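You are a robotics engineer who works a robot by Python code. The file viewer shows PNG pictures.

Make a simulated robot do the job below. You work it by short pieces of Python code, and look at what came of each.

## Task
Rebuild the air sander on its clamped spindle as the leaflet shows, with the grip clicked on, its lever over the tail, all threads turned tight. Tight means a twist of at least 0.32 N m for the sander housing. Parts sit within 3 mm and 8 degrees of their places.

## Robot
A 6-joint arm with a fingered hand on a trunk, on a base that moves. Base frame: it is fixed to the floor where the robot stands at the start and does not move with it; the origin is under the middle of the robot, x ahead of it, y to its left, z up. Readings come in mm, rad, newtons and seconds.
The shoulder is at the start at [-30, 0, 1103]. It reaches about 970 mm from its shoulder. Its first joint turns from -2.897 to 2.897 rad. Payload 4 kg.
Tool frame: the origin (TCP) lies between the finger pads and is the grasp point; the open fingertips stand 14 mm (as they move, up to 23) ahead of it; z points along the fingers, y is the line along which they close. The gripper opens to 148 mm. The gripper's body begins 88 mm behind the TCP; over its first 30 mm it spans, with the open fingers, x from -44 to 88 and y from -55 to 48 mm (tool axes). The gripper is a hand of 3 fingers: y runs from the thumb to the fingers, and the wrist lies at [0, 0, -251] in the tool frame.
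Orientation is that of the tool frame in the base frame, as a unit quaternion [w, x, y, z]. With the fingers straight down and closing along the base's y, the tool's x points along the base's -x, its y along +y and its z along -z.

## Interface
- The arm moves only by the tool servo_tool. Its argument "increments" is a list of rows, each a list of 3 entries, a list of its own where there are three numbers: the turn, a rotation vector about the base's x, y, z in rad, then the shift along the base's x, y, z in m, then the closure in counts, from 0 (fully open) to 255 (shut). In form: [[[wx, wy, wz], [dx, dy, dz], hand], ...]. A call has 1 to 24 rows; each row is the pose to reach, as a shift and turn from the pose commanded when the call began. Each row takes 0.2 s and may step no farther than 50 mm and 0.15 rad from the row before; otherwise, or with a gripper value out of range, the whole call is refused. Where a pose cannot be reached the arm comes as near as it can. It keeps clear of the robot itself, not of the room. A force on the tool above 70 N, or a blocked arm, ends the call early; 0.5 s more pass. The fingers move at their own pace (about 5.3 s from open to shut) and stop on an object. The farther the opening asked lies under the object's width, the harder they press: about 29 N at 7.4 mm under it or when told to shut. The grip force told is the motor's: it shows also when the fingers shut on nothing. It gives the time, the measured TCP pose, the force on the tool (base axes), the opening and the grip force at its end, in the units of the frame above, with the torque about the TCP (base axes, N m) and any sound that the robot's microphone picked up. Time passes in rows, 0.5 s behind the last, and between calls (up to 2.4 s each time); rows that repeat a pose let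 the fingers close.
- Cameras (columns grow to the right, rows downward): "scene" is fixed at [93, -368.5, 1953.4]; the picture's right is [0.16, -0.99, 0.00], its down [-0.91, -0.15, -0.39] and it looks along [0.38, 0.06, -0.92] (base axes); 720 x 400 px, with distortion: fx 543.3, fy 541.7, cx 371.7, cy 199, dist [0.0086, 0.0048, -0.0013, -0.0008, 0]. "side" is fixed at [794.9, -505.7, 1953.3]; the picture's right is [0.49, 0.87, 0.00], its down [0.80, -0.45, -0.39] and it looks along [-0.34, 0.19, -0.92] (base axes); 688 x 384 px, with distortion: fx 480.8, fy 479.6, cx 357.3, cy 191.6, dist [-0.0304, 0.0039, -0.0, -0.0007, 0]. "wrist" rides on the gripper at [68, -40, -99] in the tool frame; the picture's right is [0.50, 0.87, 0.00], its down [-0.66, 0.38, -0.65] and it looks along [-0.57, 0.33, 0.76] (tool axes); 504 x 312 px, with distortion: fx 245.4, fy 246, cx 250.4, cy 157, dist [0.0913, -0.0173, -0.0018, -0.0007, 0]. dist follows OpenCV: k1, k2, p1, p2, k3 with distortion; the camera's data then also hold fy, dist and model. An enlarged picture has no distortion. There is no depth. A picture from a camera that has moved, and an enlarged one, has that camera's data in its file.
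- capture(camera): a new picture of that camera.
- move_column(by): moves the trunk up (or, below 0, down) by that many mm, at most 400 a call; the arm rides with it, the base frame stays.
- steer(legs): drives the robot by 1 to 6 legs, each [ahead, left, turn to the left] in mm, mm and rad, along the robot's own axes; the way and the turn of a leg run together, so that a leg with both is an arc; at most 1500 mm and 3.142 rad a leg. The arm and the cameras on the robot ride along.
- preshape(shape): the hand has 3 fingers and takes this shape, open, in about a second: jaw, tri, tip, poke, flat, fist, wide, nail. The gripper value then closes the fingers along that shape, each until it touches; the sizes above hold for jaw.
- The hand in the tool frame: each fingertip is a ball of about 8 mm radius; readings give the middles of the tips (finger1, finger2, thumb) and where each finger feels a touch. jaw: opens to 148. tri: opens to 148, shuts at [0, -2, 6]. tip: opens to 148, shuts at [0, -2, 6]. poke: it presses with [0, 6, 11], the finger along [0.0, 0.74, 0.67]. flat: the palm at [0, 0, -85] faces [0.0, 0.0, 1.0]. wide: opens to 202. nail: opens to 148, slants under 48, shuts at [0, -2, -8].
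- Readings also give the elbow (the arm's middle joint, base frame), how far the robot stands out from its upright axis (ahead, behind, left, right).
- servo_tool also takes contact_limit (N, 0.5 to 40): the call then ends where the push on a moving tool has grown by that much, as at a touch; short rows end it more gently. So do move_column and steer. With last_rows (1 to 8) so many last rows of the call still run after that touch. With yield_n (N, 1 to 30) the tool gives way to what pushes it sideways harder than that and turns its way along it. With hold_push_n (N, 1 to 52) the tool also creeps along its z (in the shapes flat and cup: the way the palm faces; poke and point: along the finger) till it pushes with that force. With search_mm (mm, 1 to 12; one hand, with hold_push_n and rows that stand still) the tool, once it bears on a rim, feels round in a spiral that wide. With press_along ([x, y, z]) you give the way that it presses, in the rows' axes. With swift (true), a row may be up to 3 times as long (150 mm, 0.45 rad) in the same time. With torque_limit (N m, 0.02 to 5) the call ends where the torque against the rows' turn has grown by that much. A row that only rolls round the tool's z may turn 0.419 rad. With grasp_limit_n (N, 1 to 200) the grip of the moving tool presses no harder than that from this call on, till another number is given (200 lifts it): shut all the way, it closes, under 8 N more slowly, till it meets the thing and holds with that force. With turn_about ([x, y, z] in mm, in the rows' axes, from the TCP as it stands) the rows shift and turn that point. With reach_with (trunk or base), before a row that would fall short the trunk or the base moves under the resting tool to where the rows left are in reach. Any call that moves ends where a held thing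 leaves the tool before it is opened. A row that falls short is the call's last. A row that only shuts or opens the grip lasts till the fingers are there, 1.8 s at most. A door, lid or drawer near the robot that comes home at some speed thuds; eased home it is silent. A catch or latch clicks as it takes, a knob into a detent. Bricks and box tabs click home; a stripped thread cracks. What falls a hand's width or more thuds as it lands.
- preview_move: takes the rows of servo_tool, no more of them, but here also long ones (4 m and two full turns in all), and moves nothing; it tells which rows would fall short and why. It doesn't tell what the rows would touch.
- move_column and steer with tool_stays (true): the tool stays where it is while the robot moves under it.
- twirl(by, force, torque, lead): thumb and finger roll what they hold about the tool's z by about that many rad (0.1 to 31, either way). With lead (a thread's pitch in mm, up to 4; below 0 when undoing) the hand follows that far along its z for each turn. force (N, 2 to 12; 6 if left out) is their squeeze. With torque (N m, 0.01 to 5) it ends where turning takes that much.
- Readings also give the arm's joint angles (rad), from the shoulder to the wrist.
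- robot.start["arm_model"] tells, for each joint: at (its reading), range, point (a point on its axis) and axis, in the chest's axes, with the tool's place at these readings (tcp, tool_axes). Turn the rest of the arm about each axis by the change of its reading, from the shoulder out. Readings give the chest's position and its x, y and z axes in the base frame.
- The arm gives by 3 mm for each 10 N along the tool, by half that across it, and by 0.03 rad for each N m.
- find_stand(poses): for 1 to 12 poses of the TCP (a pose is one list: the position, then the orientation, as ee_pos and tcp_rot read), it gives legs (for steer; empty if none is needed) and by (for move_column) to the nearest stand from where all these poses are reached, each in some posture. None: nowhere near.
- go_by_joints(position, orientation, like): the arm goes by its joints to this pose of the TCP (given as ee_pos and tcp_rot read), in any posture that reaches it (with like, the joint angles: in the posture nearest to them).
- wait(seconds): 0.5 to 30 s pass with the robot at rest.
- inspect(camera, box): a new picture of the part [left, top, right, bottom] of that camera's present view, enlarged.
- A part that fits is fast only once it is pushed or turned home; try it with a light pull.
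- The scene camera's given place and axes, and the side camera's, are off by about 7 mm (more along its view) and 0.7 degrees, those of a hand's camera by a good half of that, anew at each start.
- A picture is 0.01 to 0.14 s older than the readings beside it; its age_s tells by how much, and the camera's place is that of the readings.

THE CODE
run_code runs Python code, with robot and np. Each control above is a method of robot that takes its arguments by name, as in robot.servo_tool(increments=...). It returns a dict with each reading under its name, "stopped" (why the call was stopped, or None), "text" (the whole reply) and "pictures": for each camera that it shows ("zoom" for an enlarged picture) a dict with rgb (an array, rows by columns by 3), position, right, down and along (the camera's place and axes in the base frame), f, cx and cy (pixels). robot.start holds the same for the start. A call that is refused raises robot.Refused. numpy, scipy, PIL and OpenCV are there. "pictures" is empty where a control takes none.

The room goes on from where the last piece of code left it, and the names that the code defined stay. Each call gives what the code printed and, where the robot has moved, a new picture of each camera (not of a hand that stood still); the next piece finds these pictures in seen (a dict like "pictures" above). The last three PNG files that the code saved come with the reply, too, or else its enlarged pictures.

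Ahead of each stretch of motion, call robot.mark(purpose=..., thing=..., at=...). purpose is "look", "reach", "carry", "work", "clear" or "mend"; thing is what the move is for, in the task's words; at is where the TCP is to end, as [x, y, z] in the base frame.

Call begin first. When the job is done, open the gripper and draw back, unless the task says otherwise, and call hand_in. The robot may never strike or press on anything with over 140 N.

Request:
begin()

```text
The code runs in /workdir/runs/start0.
time: 0.0
ee_pos: [197.0, -284.0, 1193.1]
tcp_rot: [0.001, 0.0, 1.0, 0.0]
force: [-0.3, -0.7, 0.3]
wrist_torque: [-0.01, -0.02, -0.03]
grip_width: 148.0
finger_force: 0.0
shape: jaw
fingertips: [[71.1, 40.8, 5.8], [-70.6, 41.1, 5.9], [0.5, -82.6, 5.4]]
joint angles: [1.026, -0.141, 0.0, 1.838, 0.133, 1.368, -2.62]
elbow: [20.0, 14.2, 1476.4]
trunk travel left (down, up): [-254.0, 62.0]
robot x, y, heading: [-2.0, -0.9, 0.001]
stands out: [279.0, 291.0, 355.0, 375.0]
chest position: [-59.1, 0.1, 1107.8]
chest axes: [[0.9885, 0.0, -0.1509], [0.0, 1.0, 0.0], [0.1509, 0.0, 0.9885]]
at 0 s; pictures: scene, wrist, side
```

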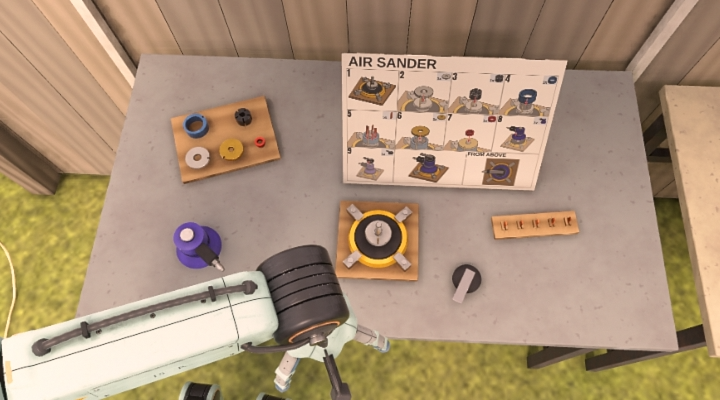

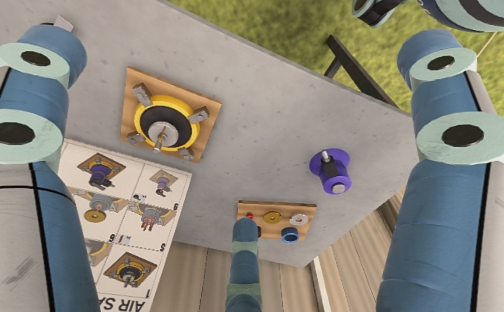

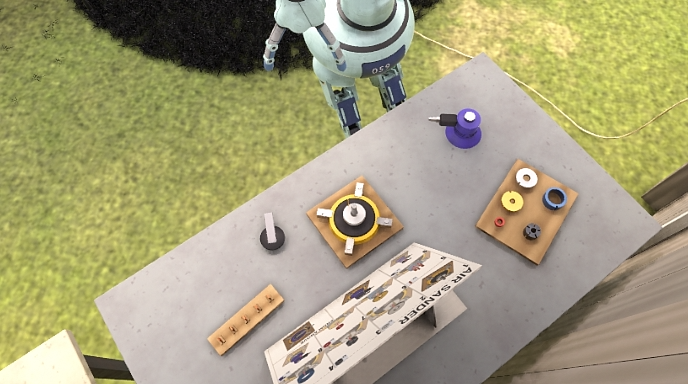

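```python
from PIL import Image
import cv2
def insp(cam, box, name=None):
    r = robot.inspect(camera=cam, box=box)
    p = r['pictures']['zoom']
    if name:
        Image.fromarray(p['rgb']).save(name)
    return p
p=insp('scene',[335,45,575,200],'a.png')
print(p['rgb'].shape, {k:v for k,v in p.items() if k!='rgb'})
p=insp('scene',[340,65,460,145],'b.png')
p=insp('scene',[445,65,565,145],'c.png')
print(robot.start.keys())
print(robot.start['arm_model'])
```

```text
(399, 720, 3) {'position': array([  93. , -368.5, 1953.4]), 'right': array([ 0.1596, -0.9872,  0.    ]), 'down': array([-0.9091, -0.147 , -0.3898]), 'along': array([ 0.3848,  0.0622, -0.9209]), 'f': 1394.9, 'cx': 146.2, 'cy': 395.7, 'age_s': 0.082}
dict_keys(['stopped', 'text', 'time', 'ee_pos', 'tcp_rot', 'force', 'wrist_torque', 'grip_width', 'finger_force', 'shape', 'fingertips', 'joint angles', 'elbow', 'trunk travel left (down, up)', 'robot x, y, heading', 'stands out', 'chest position', 'chest axes', 'pictures', 'arm_model'])
{'at': [1.02678, -0.14207, 0.0, 1.83713, 0.13299, 1.36904, -2.61956], 'range': [[-2.86234, 2.86234], [-1.46608, 2.05949], [0.0, 0.0], [0.03491, 2.56563], [-2.86234, 2.86234], [-2.00713, 2.00713], [-3.00197, 3.00197]], 'point': [[30.0, 0.0, -167.5], [30.0, 0.0, 0.0], [21.8, 13.6, 111.2], [22.0, 13.2, 376.0], [81.3, -84.7, 400.0], [202.0, -284.3, 370.9], [212.6, -284.3, 301.7]], 'axis': [[0.0, 0.0, -1.0], [0.8557, 0.5175, 0.0], [0.0, 0.0, 0.0], [0.8557, 0.5175, 0.0], [0.5136, -0.8491, -0.1238], [0.8566, 0.4989, 0.1316], [0.1519, 0.0, -0.9884]], 'slides': [False, False, False, False, False, False, False], 'tcp': [240.0, -284.3, 123.2], 'tool_axes': [[-0.9884, -0.0004, -0.1519], [-0.0004, 1.0, -0.0001], [0.1519, 0.0, -0.9884]]}
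at 0 s; pictures: a.png, b.png, c.png
```

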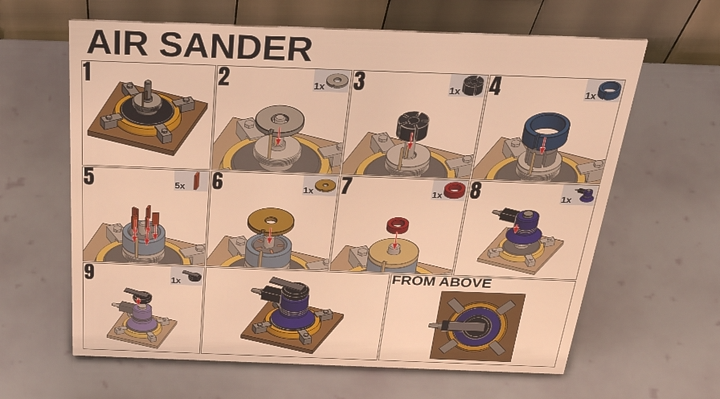

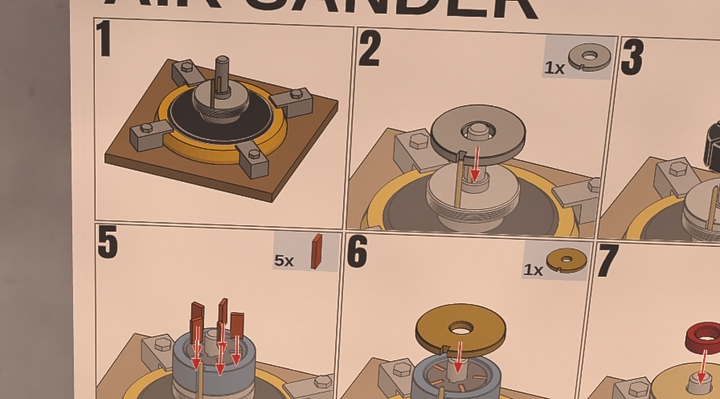

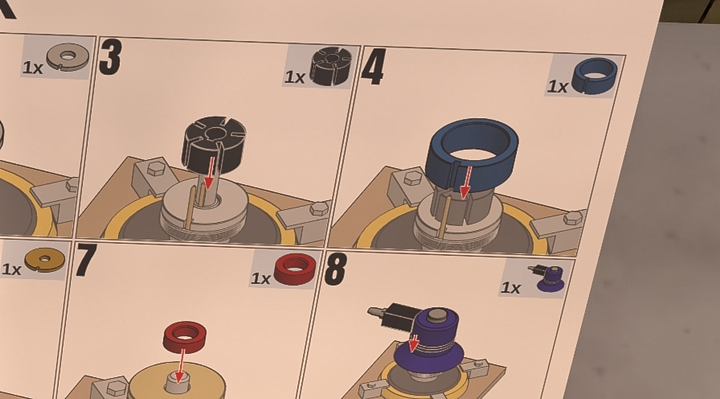

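```python
def zoomc(cam, cx, cy, w, up=1.0):
    W,H = {'scene':(720,400),'side':(688,384),'wrist':(504,312)}[cam]
    h = w*H/W
    p = insp(cam,[cx-w/2,cy-h/2,cx+w/2,cy+h/2])
    return p
def tile(ims, cols):
    h=max(i.shape[0] for i in ims); w=max(i.shape[1] for i in ims)
    rows=(len(ims)+cols-1)//cols
    out=np.zeros((rows*h,cols*w,3),np.uint8)
    for k,i in enumerate(ims):
        out[(k//cols)*h:(k//cols)*h+i.shape[0],(k%cols)*w:(k%cols)*w+i.shape[1]]=i
    return out
def save(a,n): Image.fromarray(a).save(n)
cells=[(372,90),(424,95),(476,96),(528,97),(371,131),(421,133),(470,134),(519,135),(370,167),(428,169),(500,171)]
ims=[zoomc('scene',x,y,80)['rgb'][:,90:630] for x,y in cells]
save(tile(ims[:4],2),'a.png');save(tile(ims[4:8],2),'b.png');save(tile(ims[8:],2),'c.png')
```

```text
at 0 s; pictures: a.png, b.png, c.png
```

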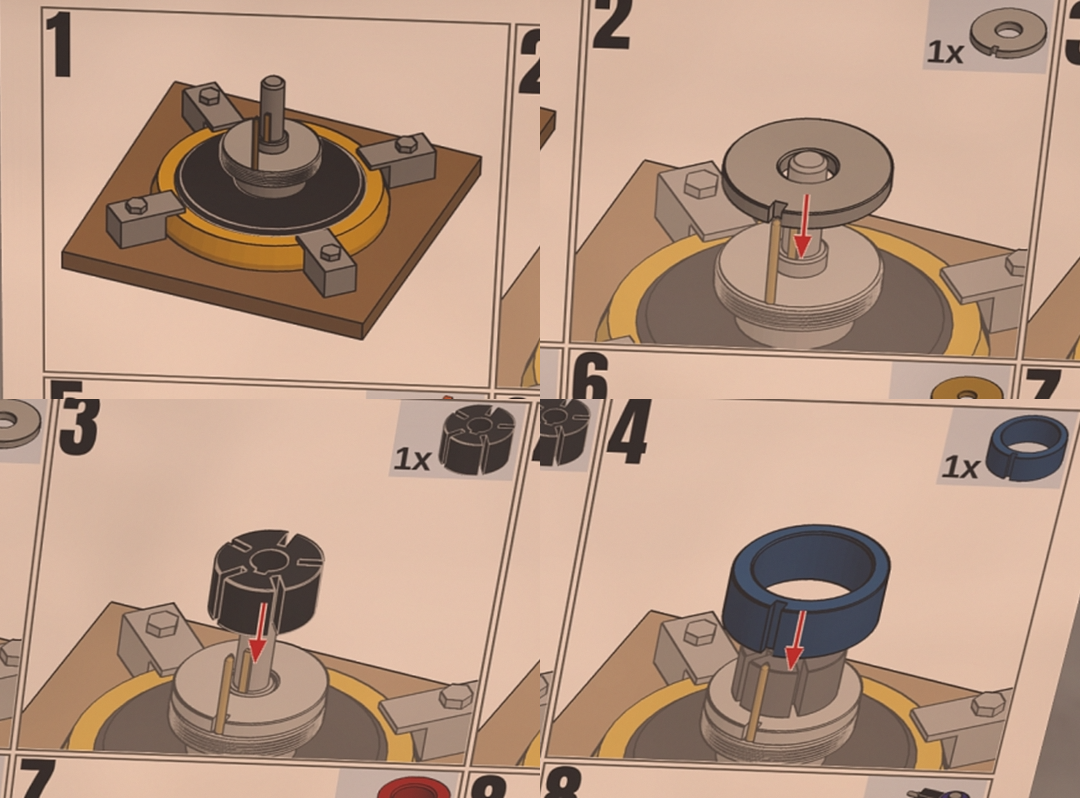

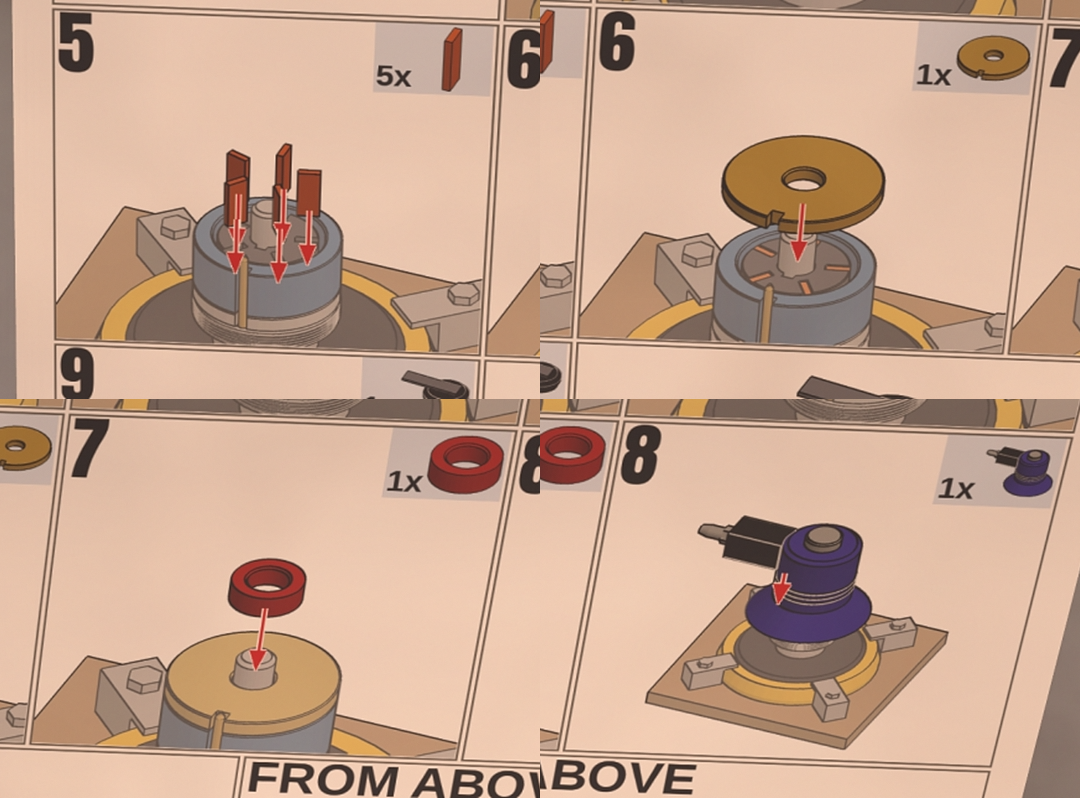

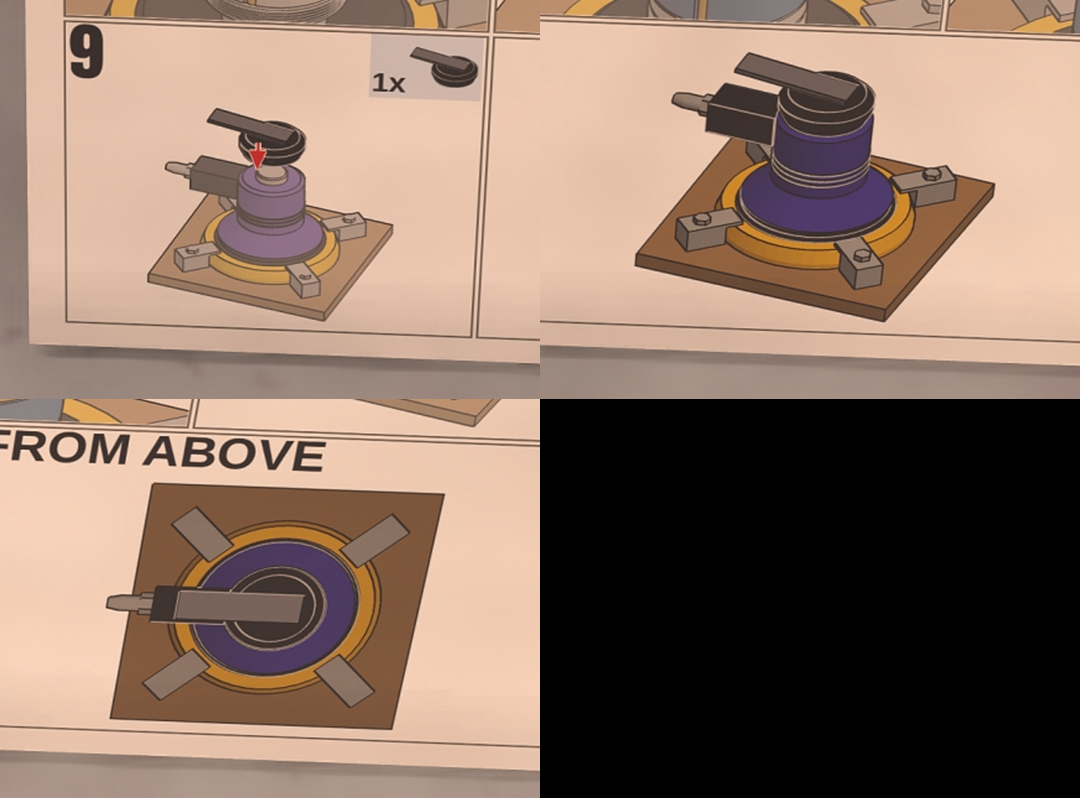

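```python
Z={}
Z['sc_sp']=zoomc('scene',378,238,120); Z['si_sp']=zoomc('side',355,218,115)
Z['sc_tr']=zoomc('scene',226,138,150); Z['si_tr']=zoomc('side',528,205,170)
Z['sc_va']=zoomc('scene',535,224,120); Z['si_va']=zoomc('side',246,318,130)
Z['sc_ho']=zoomc('scene',198,246,120); Z['si_ho']=zoomc('side',458,126,115)
Z['sc_gr']=zoomc('scene',466,282,120); Z['si_gr']=zoomc('side',272,232,115)
save(tile([Z[k]['rgb'] for k in ['sc_sp','si_sp','sc_tr','si_tr']],2),'a.png')
save(tile([Z[k]['rgb'] for k in ['sc_va','si_va','sc_ho','si_ho']],2),'b.png')
save(tile([Z[k]['rgb'] for k in ['sc_gr','si_gr']],2),'c.png')
for k in Z: print(k,Z[k]['rgb'].shape,Z[k]['f'],Z[k]['cx'],Z[k]['cy'])
```

```text
sc_sp (399, 720, 3) 3239.8 322.1 -34.2
si_sp (382, 688, 3) 2852.2 357.4 34.1
sc_tr (399, 720, 3) 2588.0 1052.3 489.8
si_tr (382, 688, 3) 1915.7 -341.8 136.9
sc_va (399, 720, 3) 3239.8 -613.8 49.3
si_va (382, 688, 3) 2489.1 923.1 -468.2
sc_ho (399, 720, 3) 3243.9 1395.0 -82.3
si_ho (382, 688, 3) 2833.6 -252.4 580.2
sc_gr (399, 720, 3) 3235.8 -201.9 -296.9
si_gr (382, 688, 3) 2844.8 849.6 -49.2
at 0 s; pictures: a.png, b.png, c.png
```

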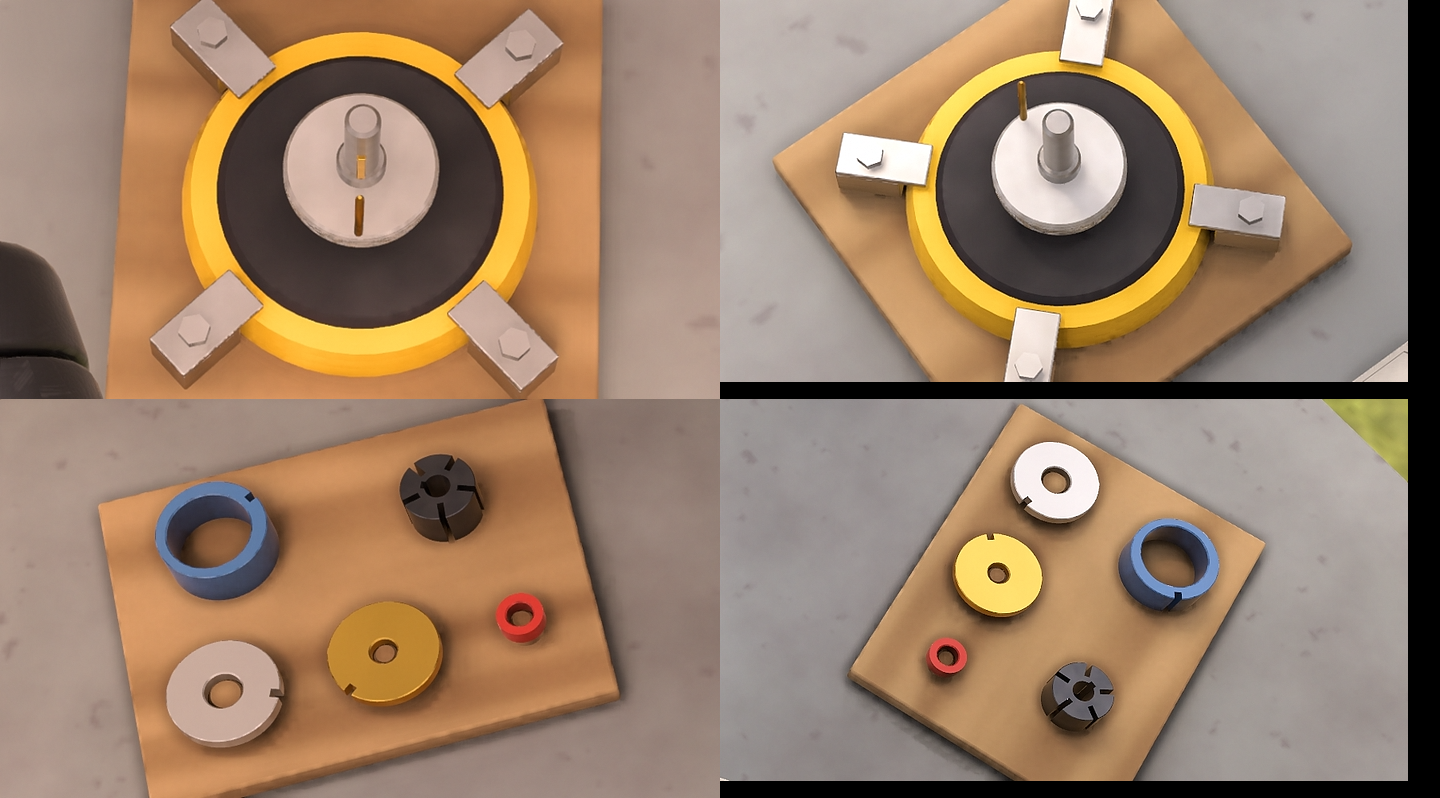

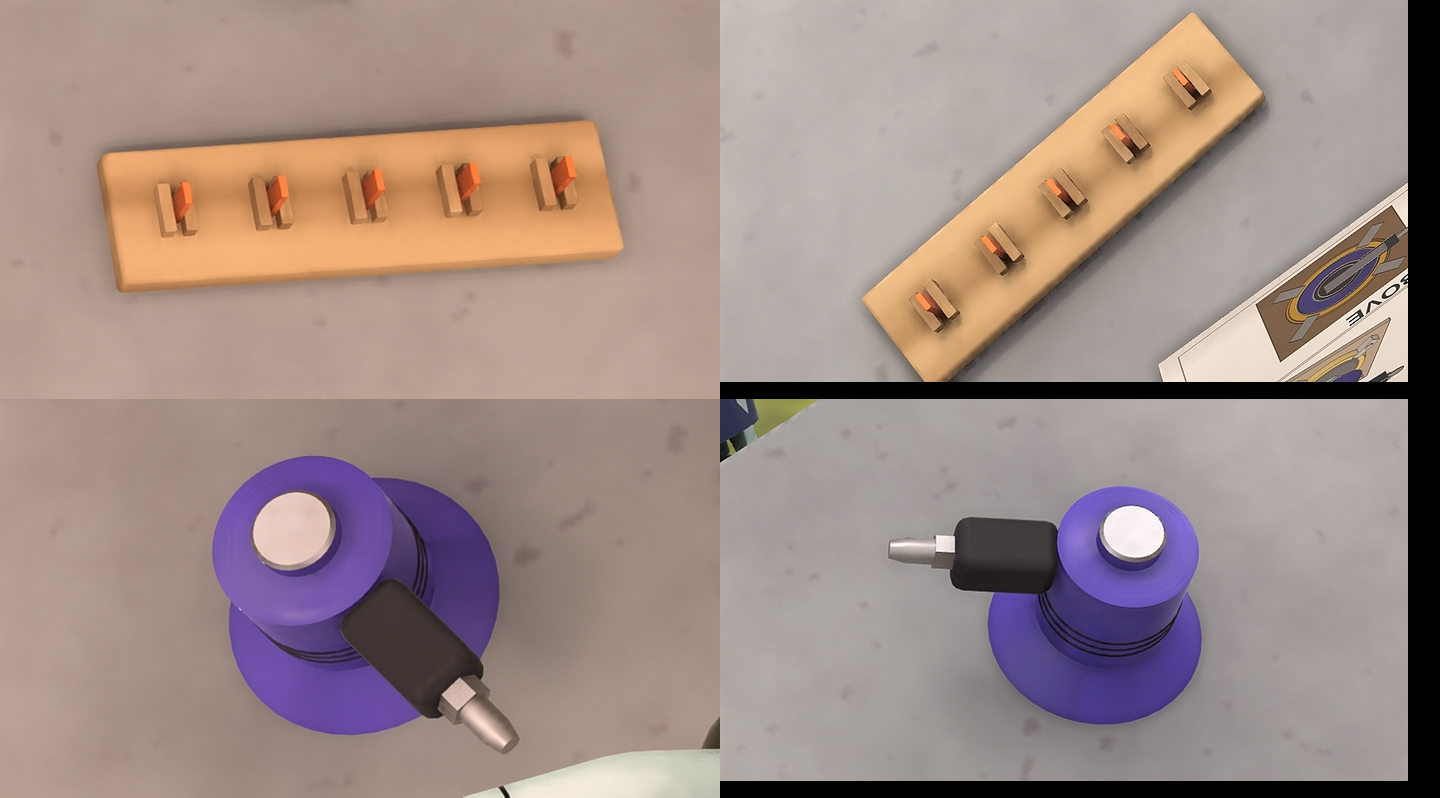

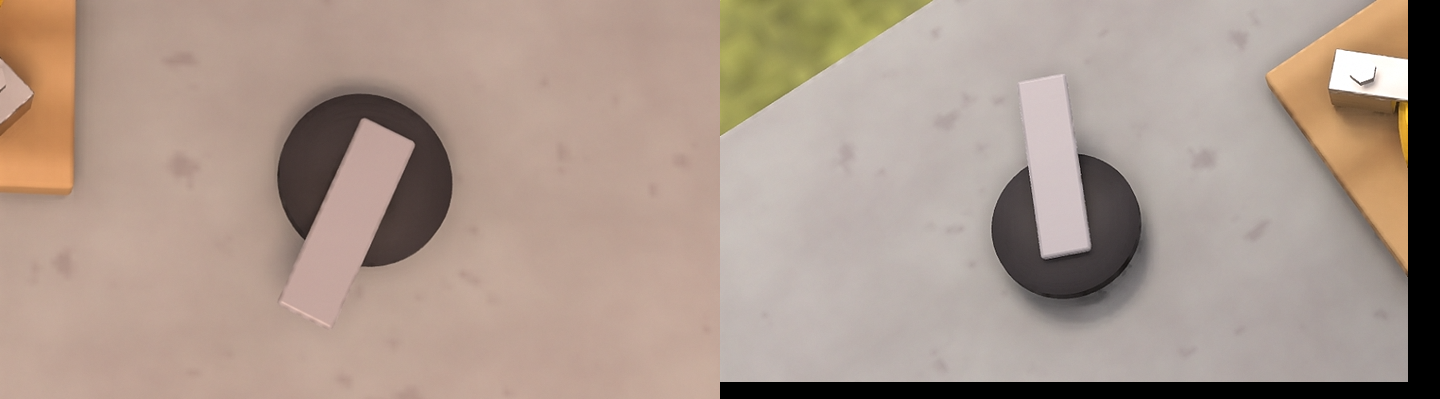

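```python
Z['w0_sp']=zoomc('wrist',168,118,130)
Z['w0_tr']=zoomc('wrist',278,222,100)
Z['w0_ho']=zoomc('wrist',332,170,100)
Z['w0_gr']=zoomc('wrist',60,32,100)
save(tile([Z[k]['rgb'] for k in ['w0_sp','w0_tr','w0_ho','w0_gr']],2),'a.png')
for k in ['w0_sp','w0_tr']: print({a:b for a,b in Z[k].items() if a!='rgb'},Z[k]['rgb'].shape)
for c in robot.start['pictures']: print(c,{a:b for a,b in robot.start['pictures'][c].items() if a!='rgb'})
Z['sc_h']=zoomc('scene',330,360,140); Z['si_h']=zoomc('side',305,42,140)
save(tile([Z[k]['rgb'] for k in ['sc_h','si_h']],2),'b.png')
print(robot.start['ee_pos'],robot.start['tcp_rot'])
```

```text
{'position': array([ 128.2, -323.7, 1293.2]), 'right': array([-0.5005,  0.8657, -0.001 ]), 'down': array([0.6546, 0.3792, 0.654 ]), 'along': array([ 0.5666,  0.3266, -0.7565]), 'f': 965.7, 'cx': 567.2, 'cy': 307.3, 'age_s': 0.031} (313, 504, 3)
{'position': array([ 128.2, -323.7, 1293.2]), 'right': array([-0.5005,  0.8657, -0.001 ]), 'down': array([0.6546, 0.3792, 0.654 ]), 'along': array([ 0.5666,  0.3266, -0.7565]), 'f': 1246.8, 'cx': 113.3, 'cy': -169.6, 'age_s': 0.031} (313, 504, 3)
scene {'position': array([  93. , -368.5, 1953.4]), 'right': array([ 0.1596, -0.9872,  0.    ]), 'down': array([-0.9091, -0.147 , -0.3898]), 'along': array([ 0.3848,  0.0622, -0.9209]), 'f': 543.3, 'cx': 371.7, 'cy': 199.0, 'fy': 541.7, 'dist': array([ 0.0086,  0.0048, -0.0013, -0.0008,  0.    ]), 'model': 'radial', 'age_s': 0.082}
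wrist {'position': array([ 128.2, -323.7, 1293.2]), 'right': array([-0.5005,  0.8657, -0.001 ]), 'down': array([0.6546, 0.3792, 0.654 ]), 'along': array([ 0.5666,  0.3266, -0.7565]), 'f': 245.4, 'cx': 250.4, 'cy': 157.0, 'fy': 246.0, 'dist': array([ 0.0913, -0.0173, -0.0018, -0.0007,  0.    ]), 'model': 'radial', 'age_s': 0.031}
side {'position': array([ 794.9, -505.7, 1953.3]), 'right': array([0.4909, 0.8712, 0.    ]), 'down': array([ 0.8036, -0.4527, -0.3864]), 'along': array([-0.3366,  0.1897, -0.9223]), 'f': 480.8, 'cx': 357.3, 'cy': 191.6, 'fy': 479.6, 'dist': array([-0.0304,  0.0039, -0.    , -0.0007,  0.    ]), 'model': 'radial', 'age_s': 0.117}
[197.0, -284.0, 1193.1] [0.001, 0.0, 1.0, 0.0]
at 0 s; pictures: a.png, b.png
```

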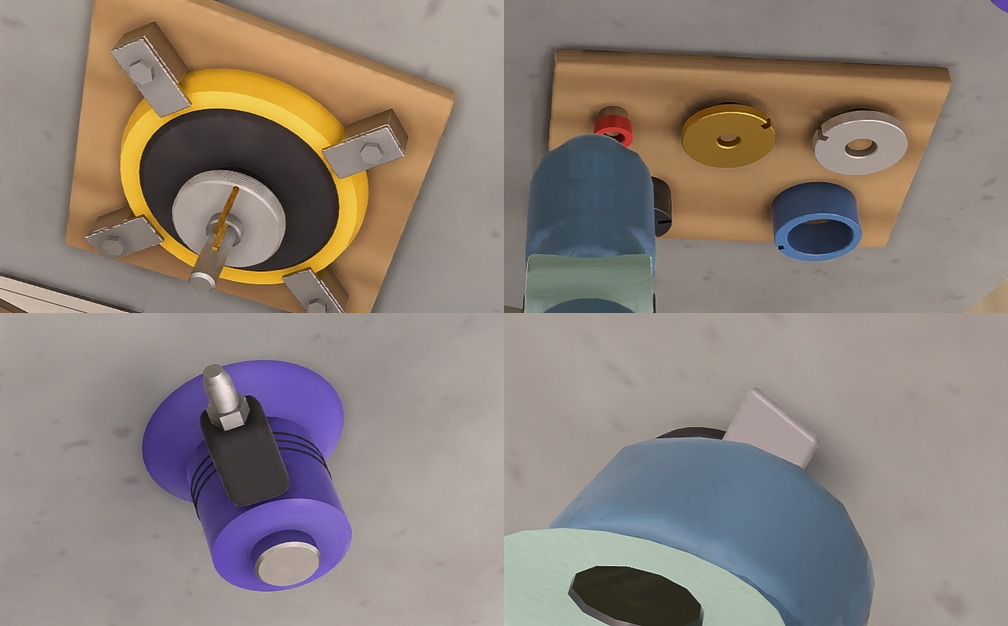

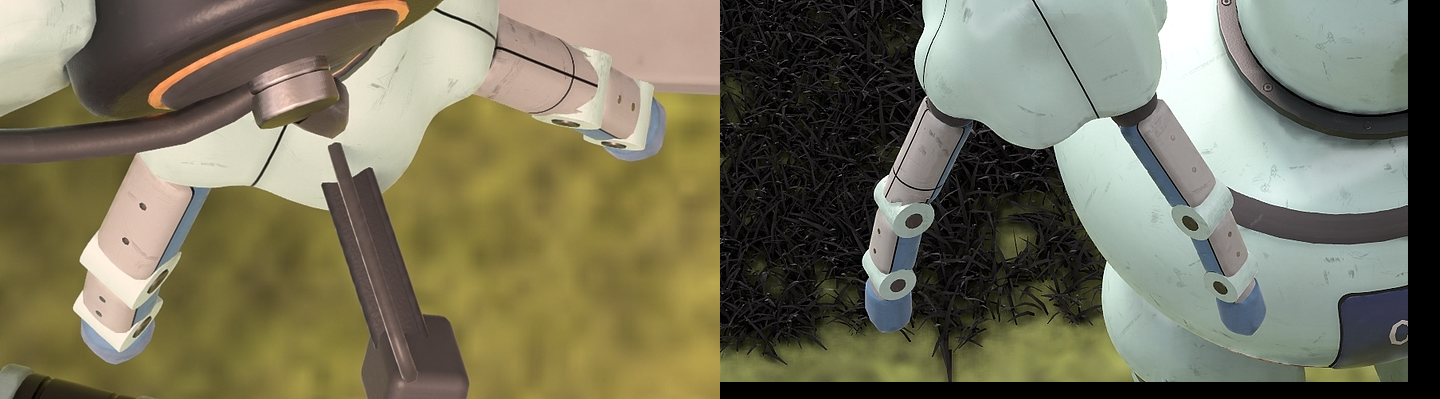

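```python
from scipy.spatial.transform import Rotation as Rot
from scipy.optimize import least_squares
def camR(p): return np.array([p['right'],p['down'],p['along']]).T
def ray(p,uv):
    d=camR(p)@np.array([(uv[0]-p['cx'])/p['f'],(uv[1]-p['cy'])/p['f'],1.0]); return np.array(p['position'],float),d/np.linalg.norm(d)
def tri(obs):
    A=np.zeros((3,3));b=np.zeros(3)
    rs=[ray(p,uv) for p,uv in obs]
    for o,d in rs:
        M=np.eye(3)-np.outer(d,d);A+=M;b+=M@o
    X=np.linalg.solve(A,b)
    return X,[np.linalg.norm(np.cross(X-o,d)) for o,d in rs]
pts={
 'sp_top':[('sc_sp',(363,120)),('si_sp',(338,123)),('w0_sp',(201,281))],
 'pin_base':[('sc_sp',(358.5,234)),('si_sp',(304,118)),('w0_sp',(236,188))],
 'pin_top':[('sc_sp',(360,198)),('si_sp',(301,83))],
 'grey':[('sc_tr',(224,292)),('si_tr',(335,80)),('w0_tr',(356.5,145))],
 'brass':[('sc_tr',(384,251)),('si_tr',(277,173)),('w0_tr',(224.5,138))],
 'blue':[('sc_tr',(211,131)),('si_tr',(453,160)),('w0_tr',(313,236))],
 'red':[('sc_tr',(520,213)),('si_tr',(227,256))],
 'rotor':[('sc_tr',(437,86)),('si_tr',(363,290))],
 'ho_top':[('sc_ho',(293,130)),('si_ho',(413,132)),('w0_ho',(288,253))],
 'lever_a':[('sc_gr',(279,301)),('si_gr',(345,74)),('w0_gr',(315,127))],
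 'lever_b':[('sc_gr',(331,326)),('si_gr',(298,82)),('w0_gr',(249,75))],
}
for k,v in pts.items():
    X,e=tri([(Z[a],uv) for a,uv in v]); print(k,X.round(1),np.round(e,1), tri([(Z[a],uv) for a,uv in v[:2]])[0].round(1))
```

```text
sp_top [ 457.6 -325.2  950.6] [3.  1.6 4.2] [ 458.3 -323.6  954.2]
pin_base [ 433.8 -327.9  906.2] [2.4 1.7 4. ] [ 434.3 -326.2  908.1]
pin_top [ 434.3 -326.5  945.7] [0.6 0.6] [ 434.3 -326.5  945.7]
grey [576.5  97.5 877.5] [4.5 2.5 4.2] [575.7  96.1 884.9]
brass [608.9  29.3 877.6] [4.8 2.5 4.4] [608.   28.2 885.5]
blue [655.3 123.6 885.4] [4.9 2.4 4.2] [654.  122.6 891.5]
red [636.6 -30.3 888. ] [2.2 2.2] [636.6 -30.3 888. ]
rotor [693.3  22.8 895.4] [2.1 2.1] [693.3  22.8 895.4]
ho_top [383.7  46.9 932.7] [3.1 1.7 2.5] [383.6  46.2 936.8]
lever_a [ 350.4 -490.3  882.5] [2.4 2.5 4.7] [ 352.1 -488.4  884.2]
lever_b [ 344.5 -508.1  883.4] [2.5 2.5 4.8] [ 346.3 -506.2  885.1]
at 0 s; pictures: none, as the robot has not moved
```

```python
SZ={'scene':(720,400),'side':(688,384),'wrist':(504,312)}
def mosaic(cam, n=4, region=None):
    W,H=SZ[cam]; out=[]
    w=W/n;h=H/n
    for i in range(n):
        for j in range(n):
            b=[i*w,j*h,(i+1)*w,(j+1)*h]
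            if region is not None and (b[2]<region[0] or b[0]>region[2] or b[3]<region[1] or b[1]>region[3]): continue
            out.append(insp(cam,b))
    return out
def proj0(p,X,R=None,o=None):
    R=camR(p) if R is None else R; o=p['position'] if o is None else o
    c=(np.asarray(X,float)-o)@R
    return np.stack([p['f']*c[...,0]/c[...,2]+p['cx'],p['f']*c[...,1]/c[...,2]+p['cy']],-1),c[...,2]
def ortho(ps,z,x0,x1,y0,y1,res,R=None,o=None):
    # rows: x decreasing, cols: y decreasing
    xs=np.arange(x1,x0,-res);ys=np.arange(y1,y0,-res)
    X=np.stack(list(np.meshgrid(xs,ys,indexing='ij'))+[np.full((len(xs),len(ys)),z)],-1)
    out=np.zeros((len(xs),len(ys),3),np.uint8)
    for p in ps:
        uv,d=proj0(p,X,R,o); h,w=p['rgb'].shape[:2]
        m=(d>0)&(uv[...,0]>=-0.5)&(uv[...,0]<=w-0.5)&(uv[...,1]>=-0.5)&(uv[...,1]<=h-0.5)
        if not m.any(): continue
        im=cv2.remap(p['rgb'],uv[...,0].astype(np.float32),uv[...,1].astype(np.float32),cv2.INTER_CUBIC,borderMode=cv2.BORDER_REPLICATE)
        out[m]=im[m]
    return out
import time
t=time.time()
M0={c:mosaic(c,4) for c in ['scene','side','wrist']}
print(time.time()-t)
O={c:ortho(M0[c],858,230,950,-950,300,1.0) for c in M0}
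for c,n in zip(O,'abc'): save(O[c],n+'.png')
```

```text
20.03032875061035
at 0 s; pictures: a.png, b.png, c.png
```

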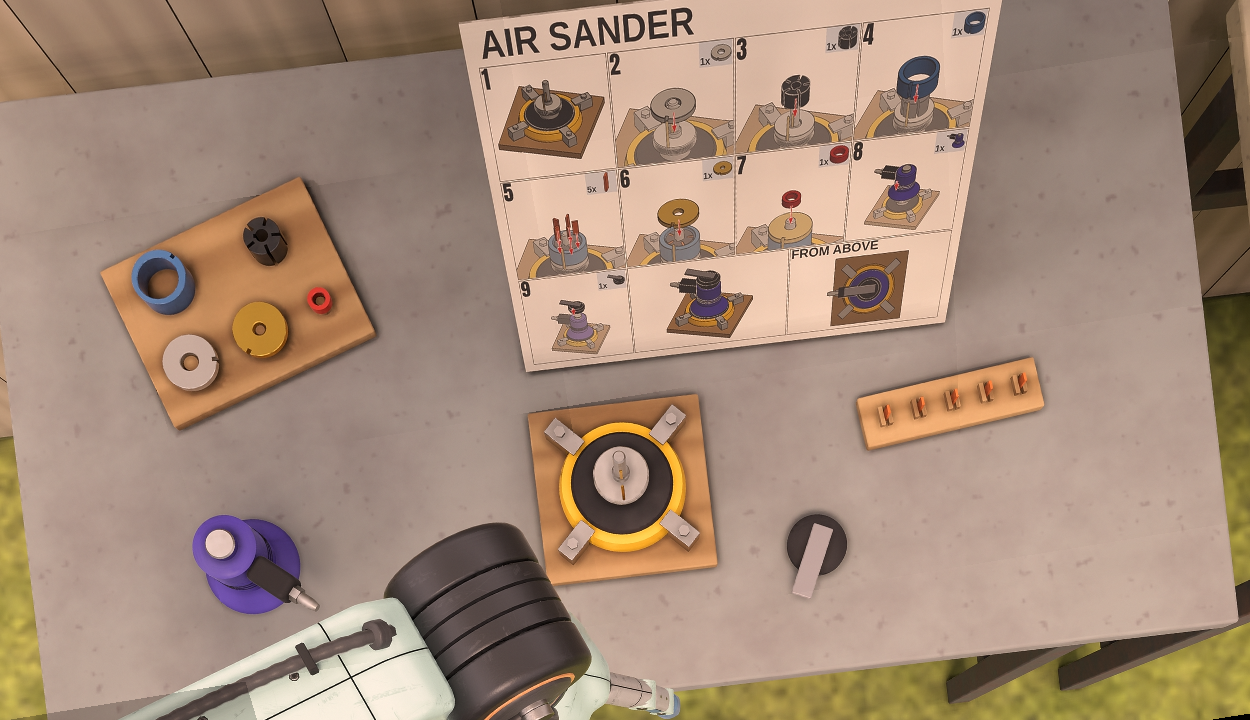

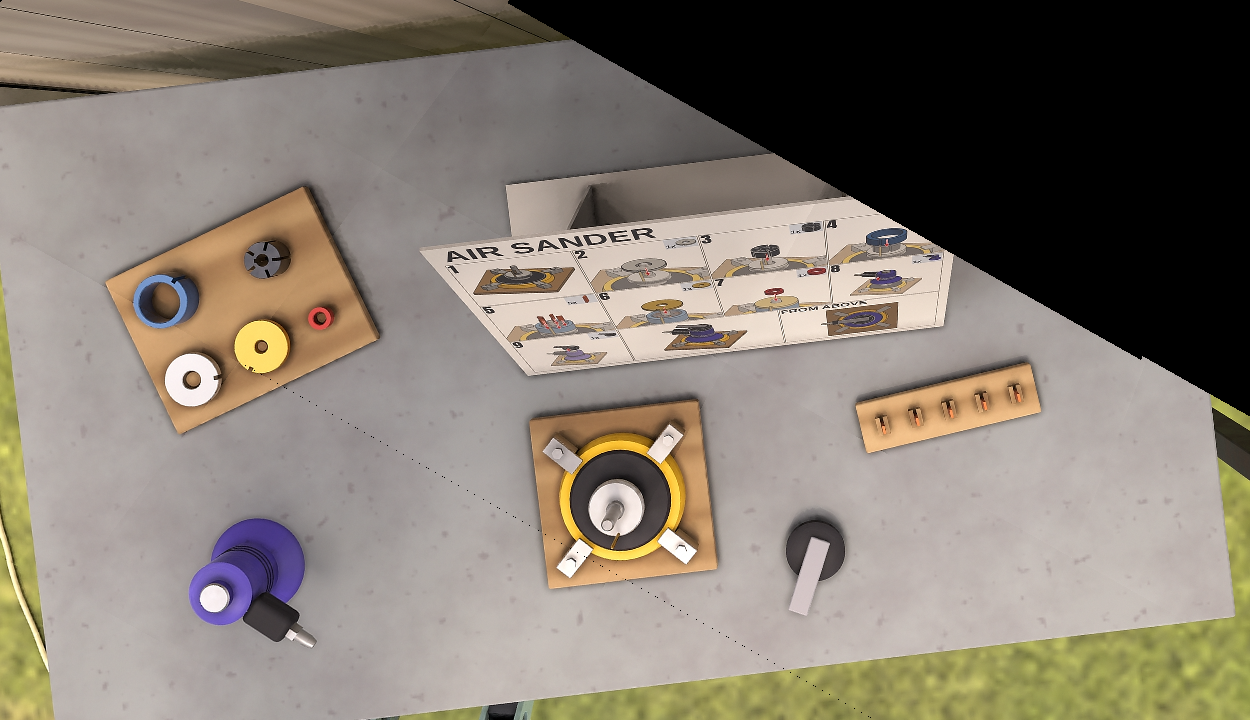

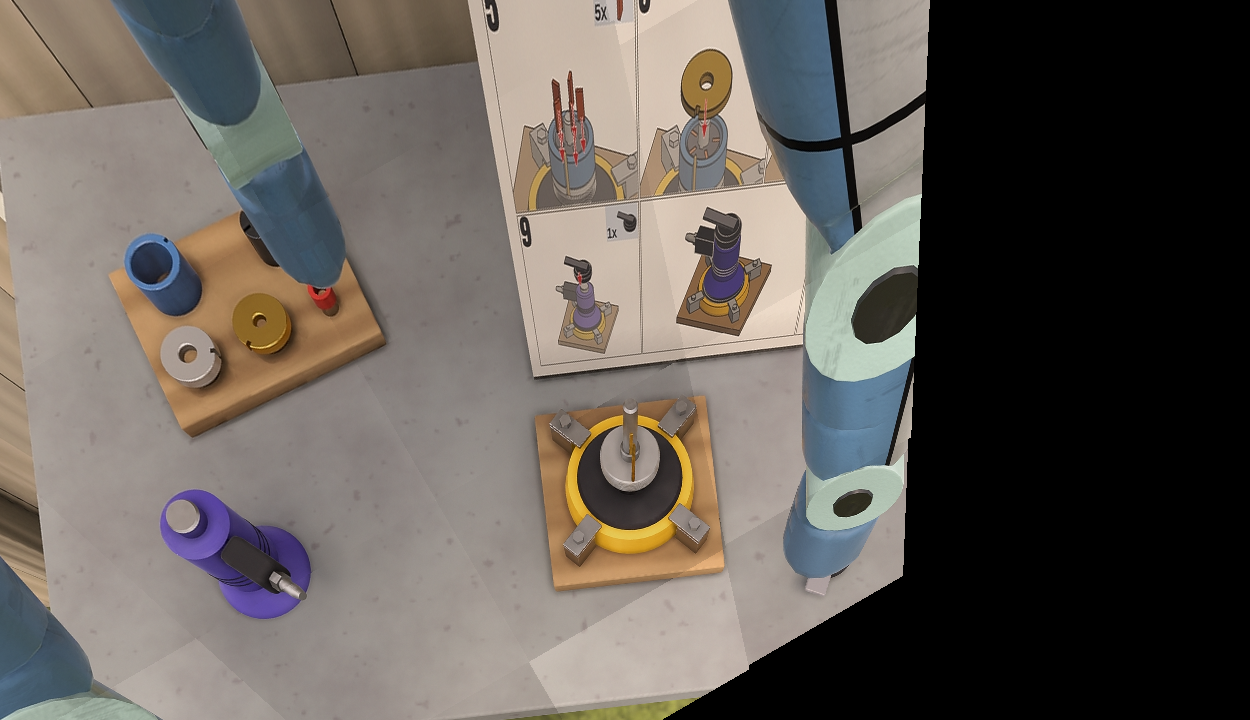

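```python
from scipy import ndimage as ndi
GX0,GX1,GY0,GY1=230,950,-950,300
def q2R(q): return Rot.from_quat([q[1],q[2],q[3],q[0]]).as_matrix()
def R2q(R):
    q=Rot.from_matrix(R).as_quat(); return [q[3],q[0],q[1],q[2]]
CAL={c:np.zeros(6) for c in SZ}; CAL['zt']=858.0
def cpose(p,cam,cal=None):
    c=(cal or CAL)[cam]; R=camR(p)
    U,_,Vt=np.linalg.svd(R); R=U@Vt
    return R@Rot.from_rotvec(c[:3]).as_matrix(), np.array(p['position'],float)+R@c[3:]
def tablemask(im):
    f=im.astype(np.float32); s=f.sum(-1)+1
    r=f[...,0]/s;g=f[...,1]/s;b=f[...,2]/s
    m=(s>200)&(r>0.31)&(r<0.39)&(b>0.285)&(b<0.35)&(g<0.342)&(g>0.31)
    gr=cv2.GaussianBlur(s/3,(0,0),1.0)
    e=np.hypot(cv2.Sobel(gr,cv2.CV_32F,1,0),cv2.Sobel(gr,cv2.CV_32F,0,1))/8
    m&=e<7
    return ndi.binary_erosion(ndi.binary_opening(m,iterations=2),iterations=6)
def hp(im):
    g=np.log(im.astype(np.float32).mean(-1)+5)
    return cv2.GaussianBlur(g,(0,0),1.0)-cv2.GaussianBlur(g,(0,0),5)
def match(A,B,mA,mB,hw=22,sr=22,step=25,thr=0.7):
    a=hp(A);b=hp(B);out=[]
    for r in range(hw+sr,a.shape[0]-hw-sr,step):
        for c in range(hw+sr,a.shape[1]-hw-sr,step):
            if not mA[r-hw:r+hw+1,c-hw:c+hw+1].all(): continue
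            T=a[r-hw:r+hw+1,c-hw:c+hw+1]
            S=cv2.matchTemplate(b[r-hw-sr:r+hw+sr+1,c-hw-sr:c+hw+sr+1],T,cv2.TM_CCOEFF_NORMED)
            i,j=np.unravel_index(S.argmax(),S.shape)
            if S[i,j]<thr or i in(0,2*sr) or j in (0,2*sr): continue
            di=0.5*(S[i-1,j]-S[i+1,j])/(S[i-1,j]-2*S[i,j]+S[i+1,j]);dj=0.5*(S[i,j-1]-S[i,j+1])/(S[i,j-1]-2*S[i,j]+S[i,j+1])
            r2=r+i-sr;c2=c+j-sr
            if not mB[r2-hw:r2+hw+1,c2-hw:c2+hw+1].all(): continue
            out.append((r,c,r2+di,c2+dj,S[i,j]))
    return np.array(out)
PAIRS=[]
def addpair(psA,camA,psB,camB,sr=22,thr=0.7,step=25):
    RA,oA=cpose(psA[0],camA);RB,oB=cpose(psB[0],camB);z=CAL['zt']
    A=ortho(psA,z,GX0,GX1,GY0,GY1,1.0,RA,oA);B=ortho(psB,z,GX0,GX1,GY0,GY1,1.0,RB,oB)
    m=match(A,B,tablemask(A),tablemask(B),sr=sr,thr=thr,step=step)
    if len(m)==0: print('no matches'); return None
    XA=np.c_[GX1-m[:,0],GY1-m[:,1],np.full(len(m),z)];XB=np.c_[GX1-m[:,2],GY1-m[:,3],np.full(len(m),z)]
    strip=lambda p:{k:v for k,v in p.items() if k!='rgb'}
    pr=dict(pA=strip(psA[0]),cA=camA,dA=(XA-oA)@RA,pB=strip(psB[0]),cB=camB,dB=(XB-oB)@RB)
    print(camA,camB,len(m),np.median(m[:,4]).round(2))
    return pr
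PAIRS=[addpair(M0['scene'],'scene',M0['side'],'side'),addpair(M0['wrist'],'wrist',M0['side'],'side'),addpair(M0['wrist'],'wrist',M0['scene'],'scene')]
def unpack(x): return {'scene':x[0:6],'side':x[6:12],'wrist':x[12:18],'zt':x[18]}
def pairres(pr,cal):
    o=[]
    for s in 'AB':
        R,t=cpose(pr['p'+s],pr['c'+s],cal); d=pr['d'+s]@R.T
        o.append((t+d*((cal['zt']-t[2])/d[:,2])[:,None])[:,:2])
    return o[0]-o[1]
SIG=np.r_[[0.008]*3,5,5,8,[0.008]*3,5,5,8,[0.005]*3,3,3,4]
EXTRA=[]
def solve():
    x0=np.r_[CAL['scene'],CAL['side'],CAL['wrist'],CAL['zt']]
    def f(x):
        cal=unpack(x); r=[x[:18]/SIG]
        for pr in PAIRS:
            e=pairres(pr,cal)/0.4; n=np.linalg.norm(e,axis=1,keepdims=True)
            r.append((e*np.sqrt(np.log1p(n**2)/(n**2+1e-12))).ravel()*pr.get('w',1.0))
        for ex in EXTRA: r.append(ex(cal))
        return np.concatenate(r)
    s=least_squares(f,x0,x_scale=np.r_[SIG,5])
    CAL.update(unpack(s.x))
    sd=np.sqrt(np.diag(np.linalg.inv(s.jac.T@s.jac)))
    for k in ['scene','side','wrist']: print(k,np.degrees(CAL[k][:3]).round(2),CAL[k][3:].round(1),'sd',unpack(sd)[k][3:].round(1))
    print('zt',CAL['zt'],sd[18])
    for pr in PAIRS:
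        e=pairres(pr,CAL);print(pr['cA'],pr['cB'],len(e),np.median(np.linalg.norm(e,axis=1)).round(2),np.median(e,0).round(2))
solve()
```

```text
scene side 246 0.92
wrist side 140 0.9
wrist scene 138 0.9
scene [-0.3   0.17  0.05] [0.2 0.8 6.8] sd [2.4 2.4 4.8]
side [ 0.12 -0.22  0.2 ] [-0.8 -1.7  0.3] sd [3.2 3.4 5.6]
wrist [-0.05  0.22  0.07] [-0.2  0.9 -0.6] sd [2.4 2.7 3. ]
zt 857.321289425402 5.003559009780118
scene side 246 0.15 [-0.01 -0.  ]
wrist side 140 0.18 [ 0.03 -0.  ]
wrist scene 138 0.22 [-0.02 -0.01]
at 0 s; pictures: none, as the robot has not moved
```

```python
def projc(p,X):
    R,o=cpose(p,p['cam']); return proj0(p,X,R,o)[0]
def rayc(p,uv):
    R,o=cpose(p,p['cam']); d=R@np.array([(uv[0]-p['cx'])/p['f'],(uv[1]-p['cy'])/p['f'],1.0]); return o,d/np.linalg.norm(d)
def tric(obs):
    A=np.zeros((3,3));b=np.zeros(3); rs=[rayc(p,uv) for p,uv in obs]
    for o,d in rs:
        M=np.eye(3)-np.outer(d,d);A+=M;b+=M@o
    X=np.linalg.solve(A,b)
    return X,np.array([np.linalg.norm(np.cross(X-o,d)) for o,d in rs])
def onz(p,uv,z):
    o,d=rayc(p,uv); return o+d*(z-o[2])/d[2]
for k in Z: Z[k]['cam']={'sc':'scene','si':'side','w0':'wrist'}[k[:2]]
P={}
for k,v in pts.items():
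    X,e=tric([(Z[a],uv) for a,uv in v]); P[k]=X; print(k,X.round(1),np.round(e,1))
def look(cam,X,size):
    """enlarged picture centred on world point X, 'size' mm high"""
    c=robot.capture(camera=cam)['pictures'][cam] if cam=='wrist' else robot.start['pictures'][cam]
    R,o=cpose(c,cam); v=(np.asarray(X,float)-o)@R
    uv,_=cv2.projectPoints(v[None],np.zeros(3),np.zeros(3),np.array([[c['f'],0,c['cx']],[0,c['fy'],c['cy']],[0,0,1]]),c['dist']); uv=uv.ravel()
    W,H=SZ[cam]; h=min(size*c['f']/v[2],H); w=h*W/H
    l=min(max(uv[0]-w/2,0),W-w); t=min(max(uv[1]-h/2,0),H-h)
    p=insp(cam,[l,t,l+w,t+h]); p['cam']=cam; return p
V={}
for k in ['grey','brass','blue','rotor','red']:
    V[k]=[look(c,P[k]-[0,0,5],75) for c in ['scene','side','wrist']]
V['sp']=[look(c,P['sp_top']-[0,0,35],90) for c in ['scene','side','wrist']]
def crop(p,w=440):
    W=p.shape[1]; return p[:,max(0,(W-w)//2):(W+w)//2]
save(tile([crop(p['rgb']) for k in ['grey','brass'] for p in V[k]],3),'a.png')
save(tile([crop(p['rgb']) for k in ['blue','rotor'] for p in V[k]],3),'b.png')
save(tile([crop(p['rgb']) for k in ['red','sp'] for p in V[k]],3),'c.png')
print([p['f'] for p in V['grey']])
```

```text
sp_top [ 452.2 -327.1  954.7] [0.3 0.3 0.3]
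pin_base [ 428.5 -329.7  910.9] [0.6 0.4 0.4]
pin_top [ 428.4 -329.8  947.3] [0.2 0.2]
grey [570.   90.9 882.8] [0.6 0.5 0.4]
brass [602.1  23.7 882.4] [0.8 0.4 0.6]
blue [648.2 116.9 890.1] [0.3 0.4 0.1]
red [630.5 -35.2 886.4] [0.1 0.1]
rotor [687.3  17.8 892.9] [0.2 0.2]
ho_top [379.   40.3 939.1] [0.4 0.3 0.2]
lever_a [ 346.  -490.9  886.5] [0.6 0.3 0.3]
lever_b [ 340.1 -508.6  887.3] [0.6 0.3 0.4]
[6322.8, 5955.7, 2944.3]
at 0 s; pictures: a.png, b.png, c.png
```

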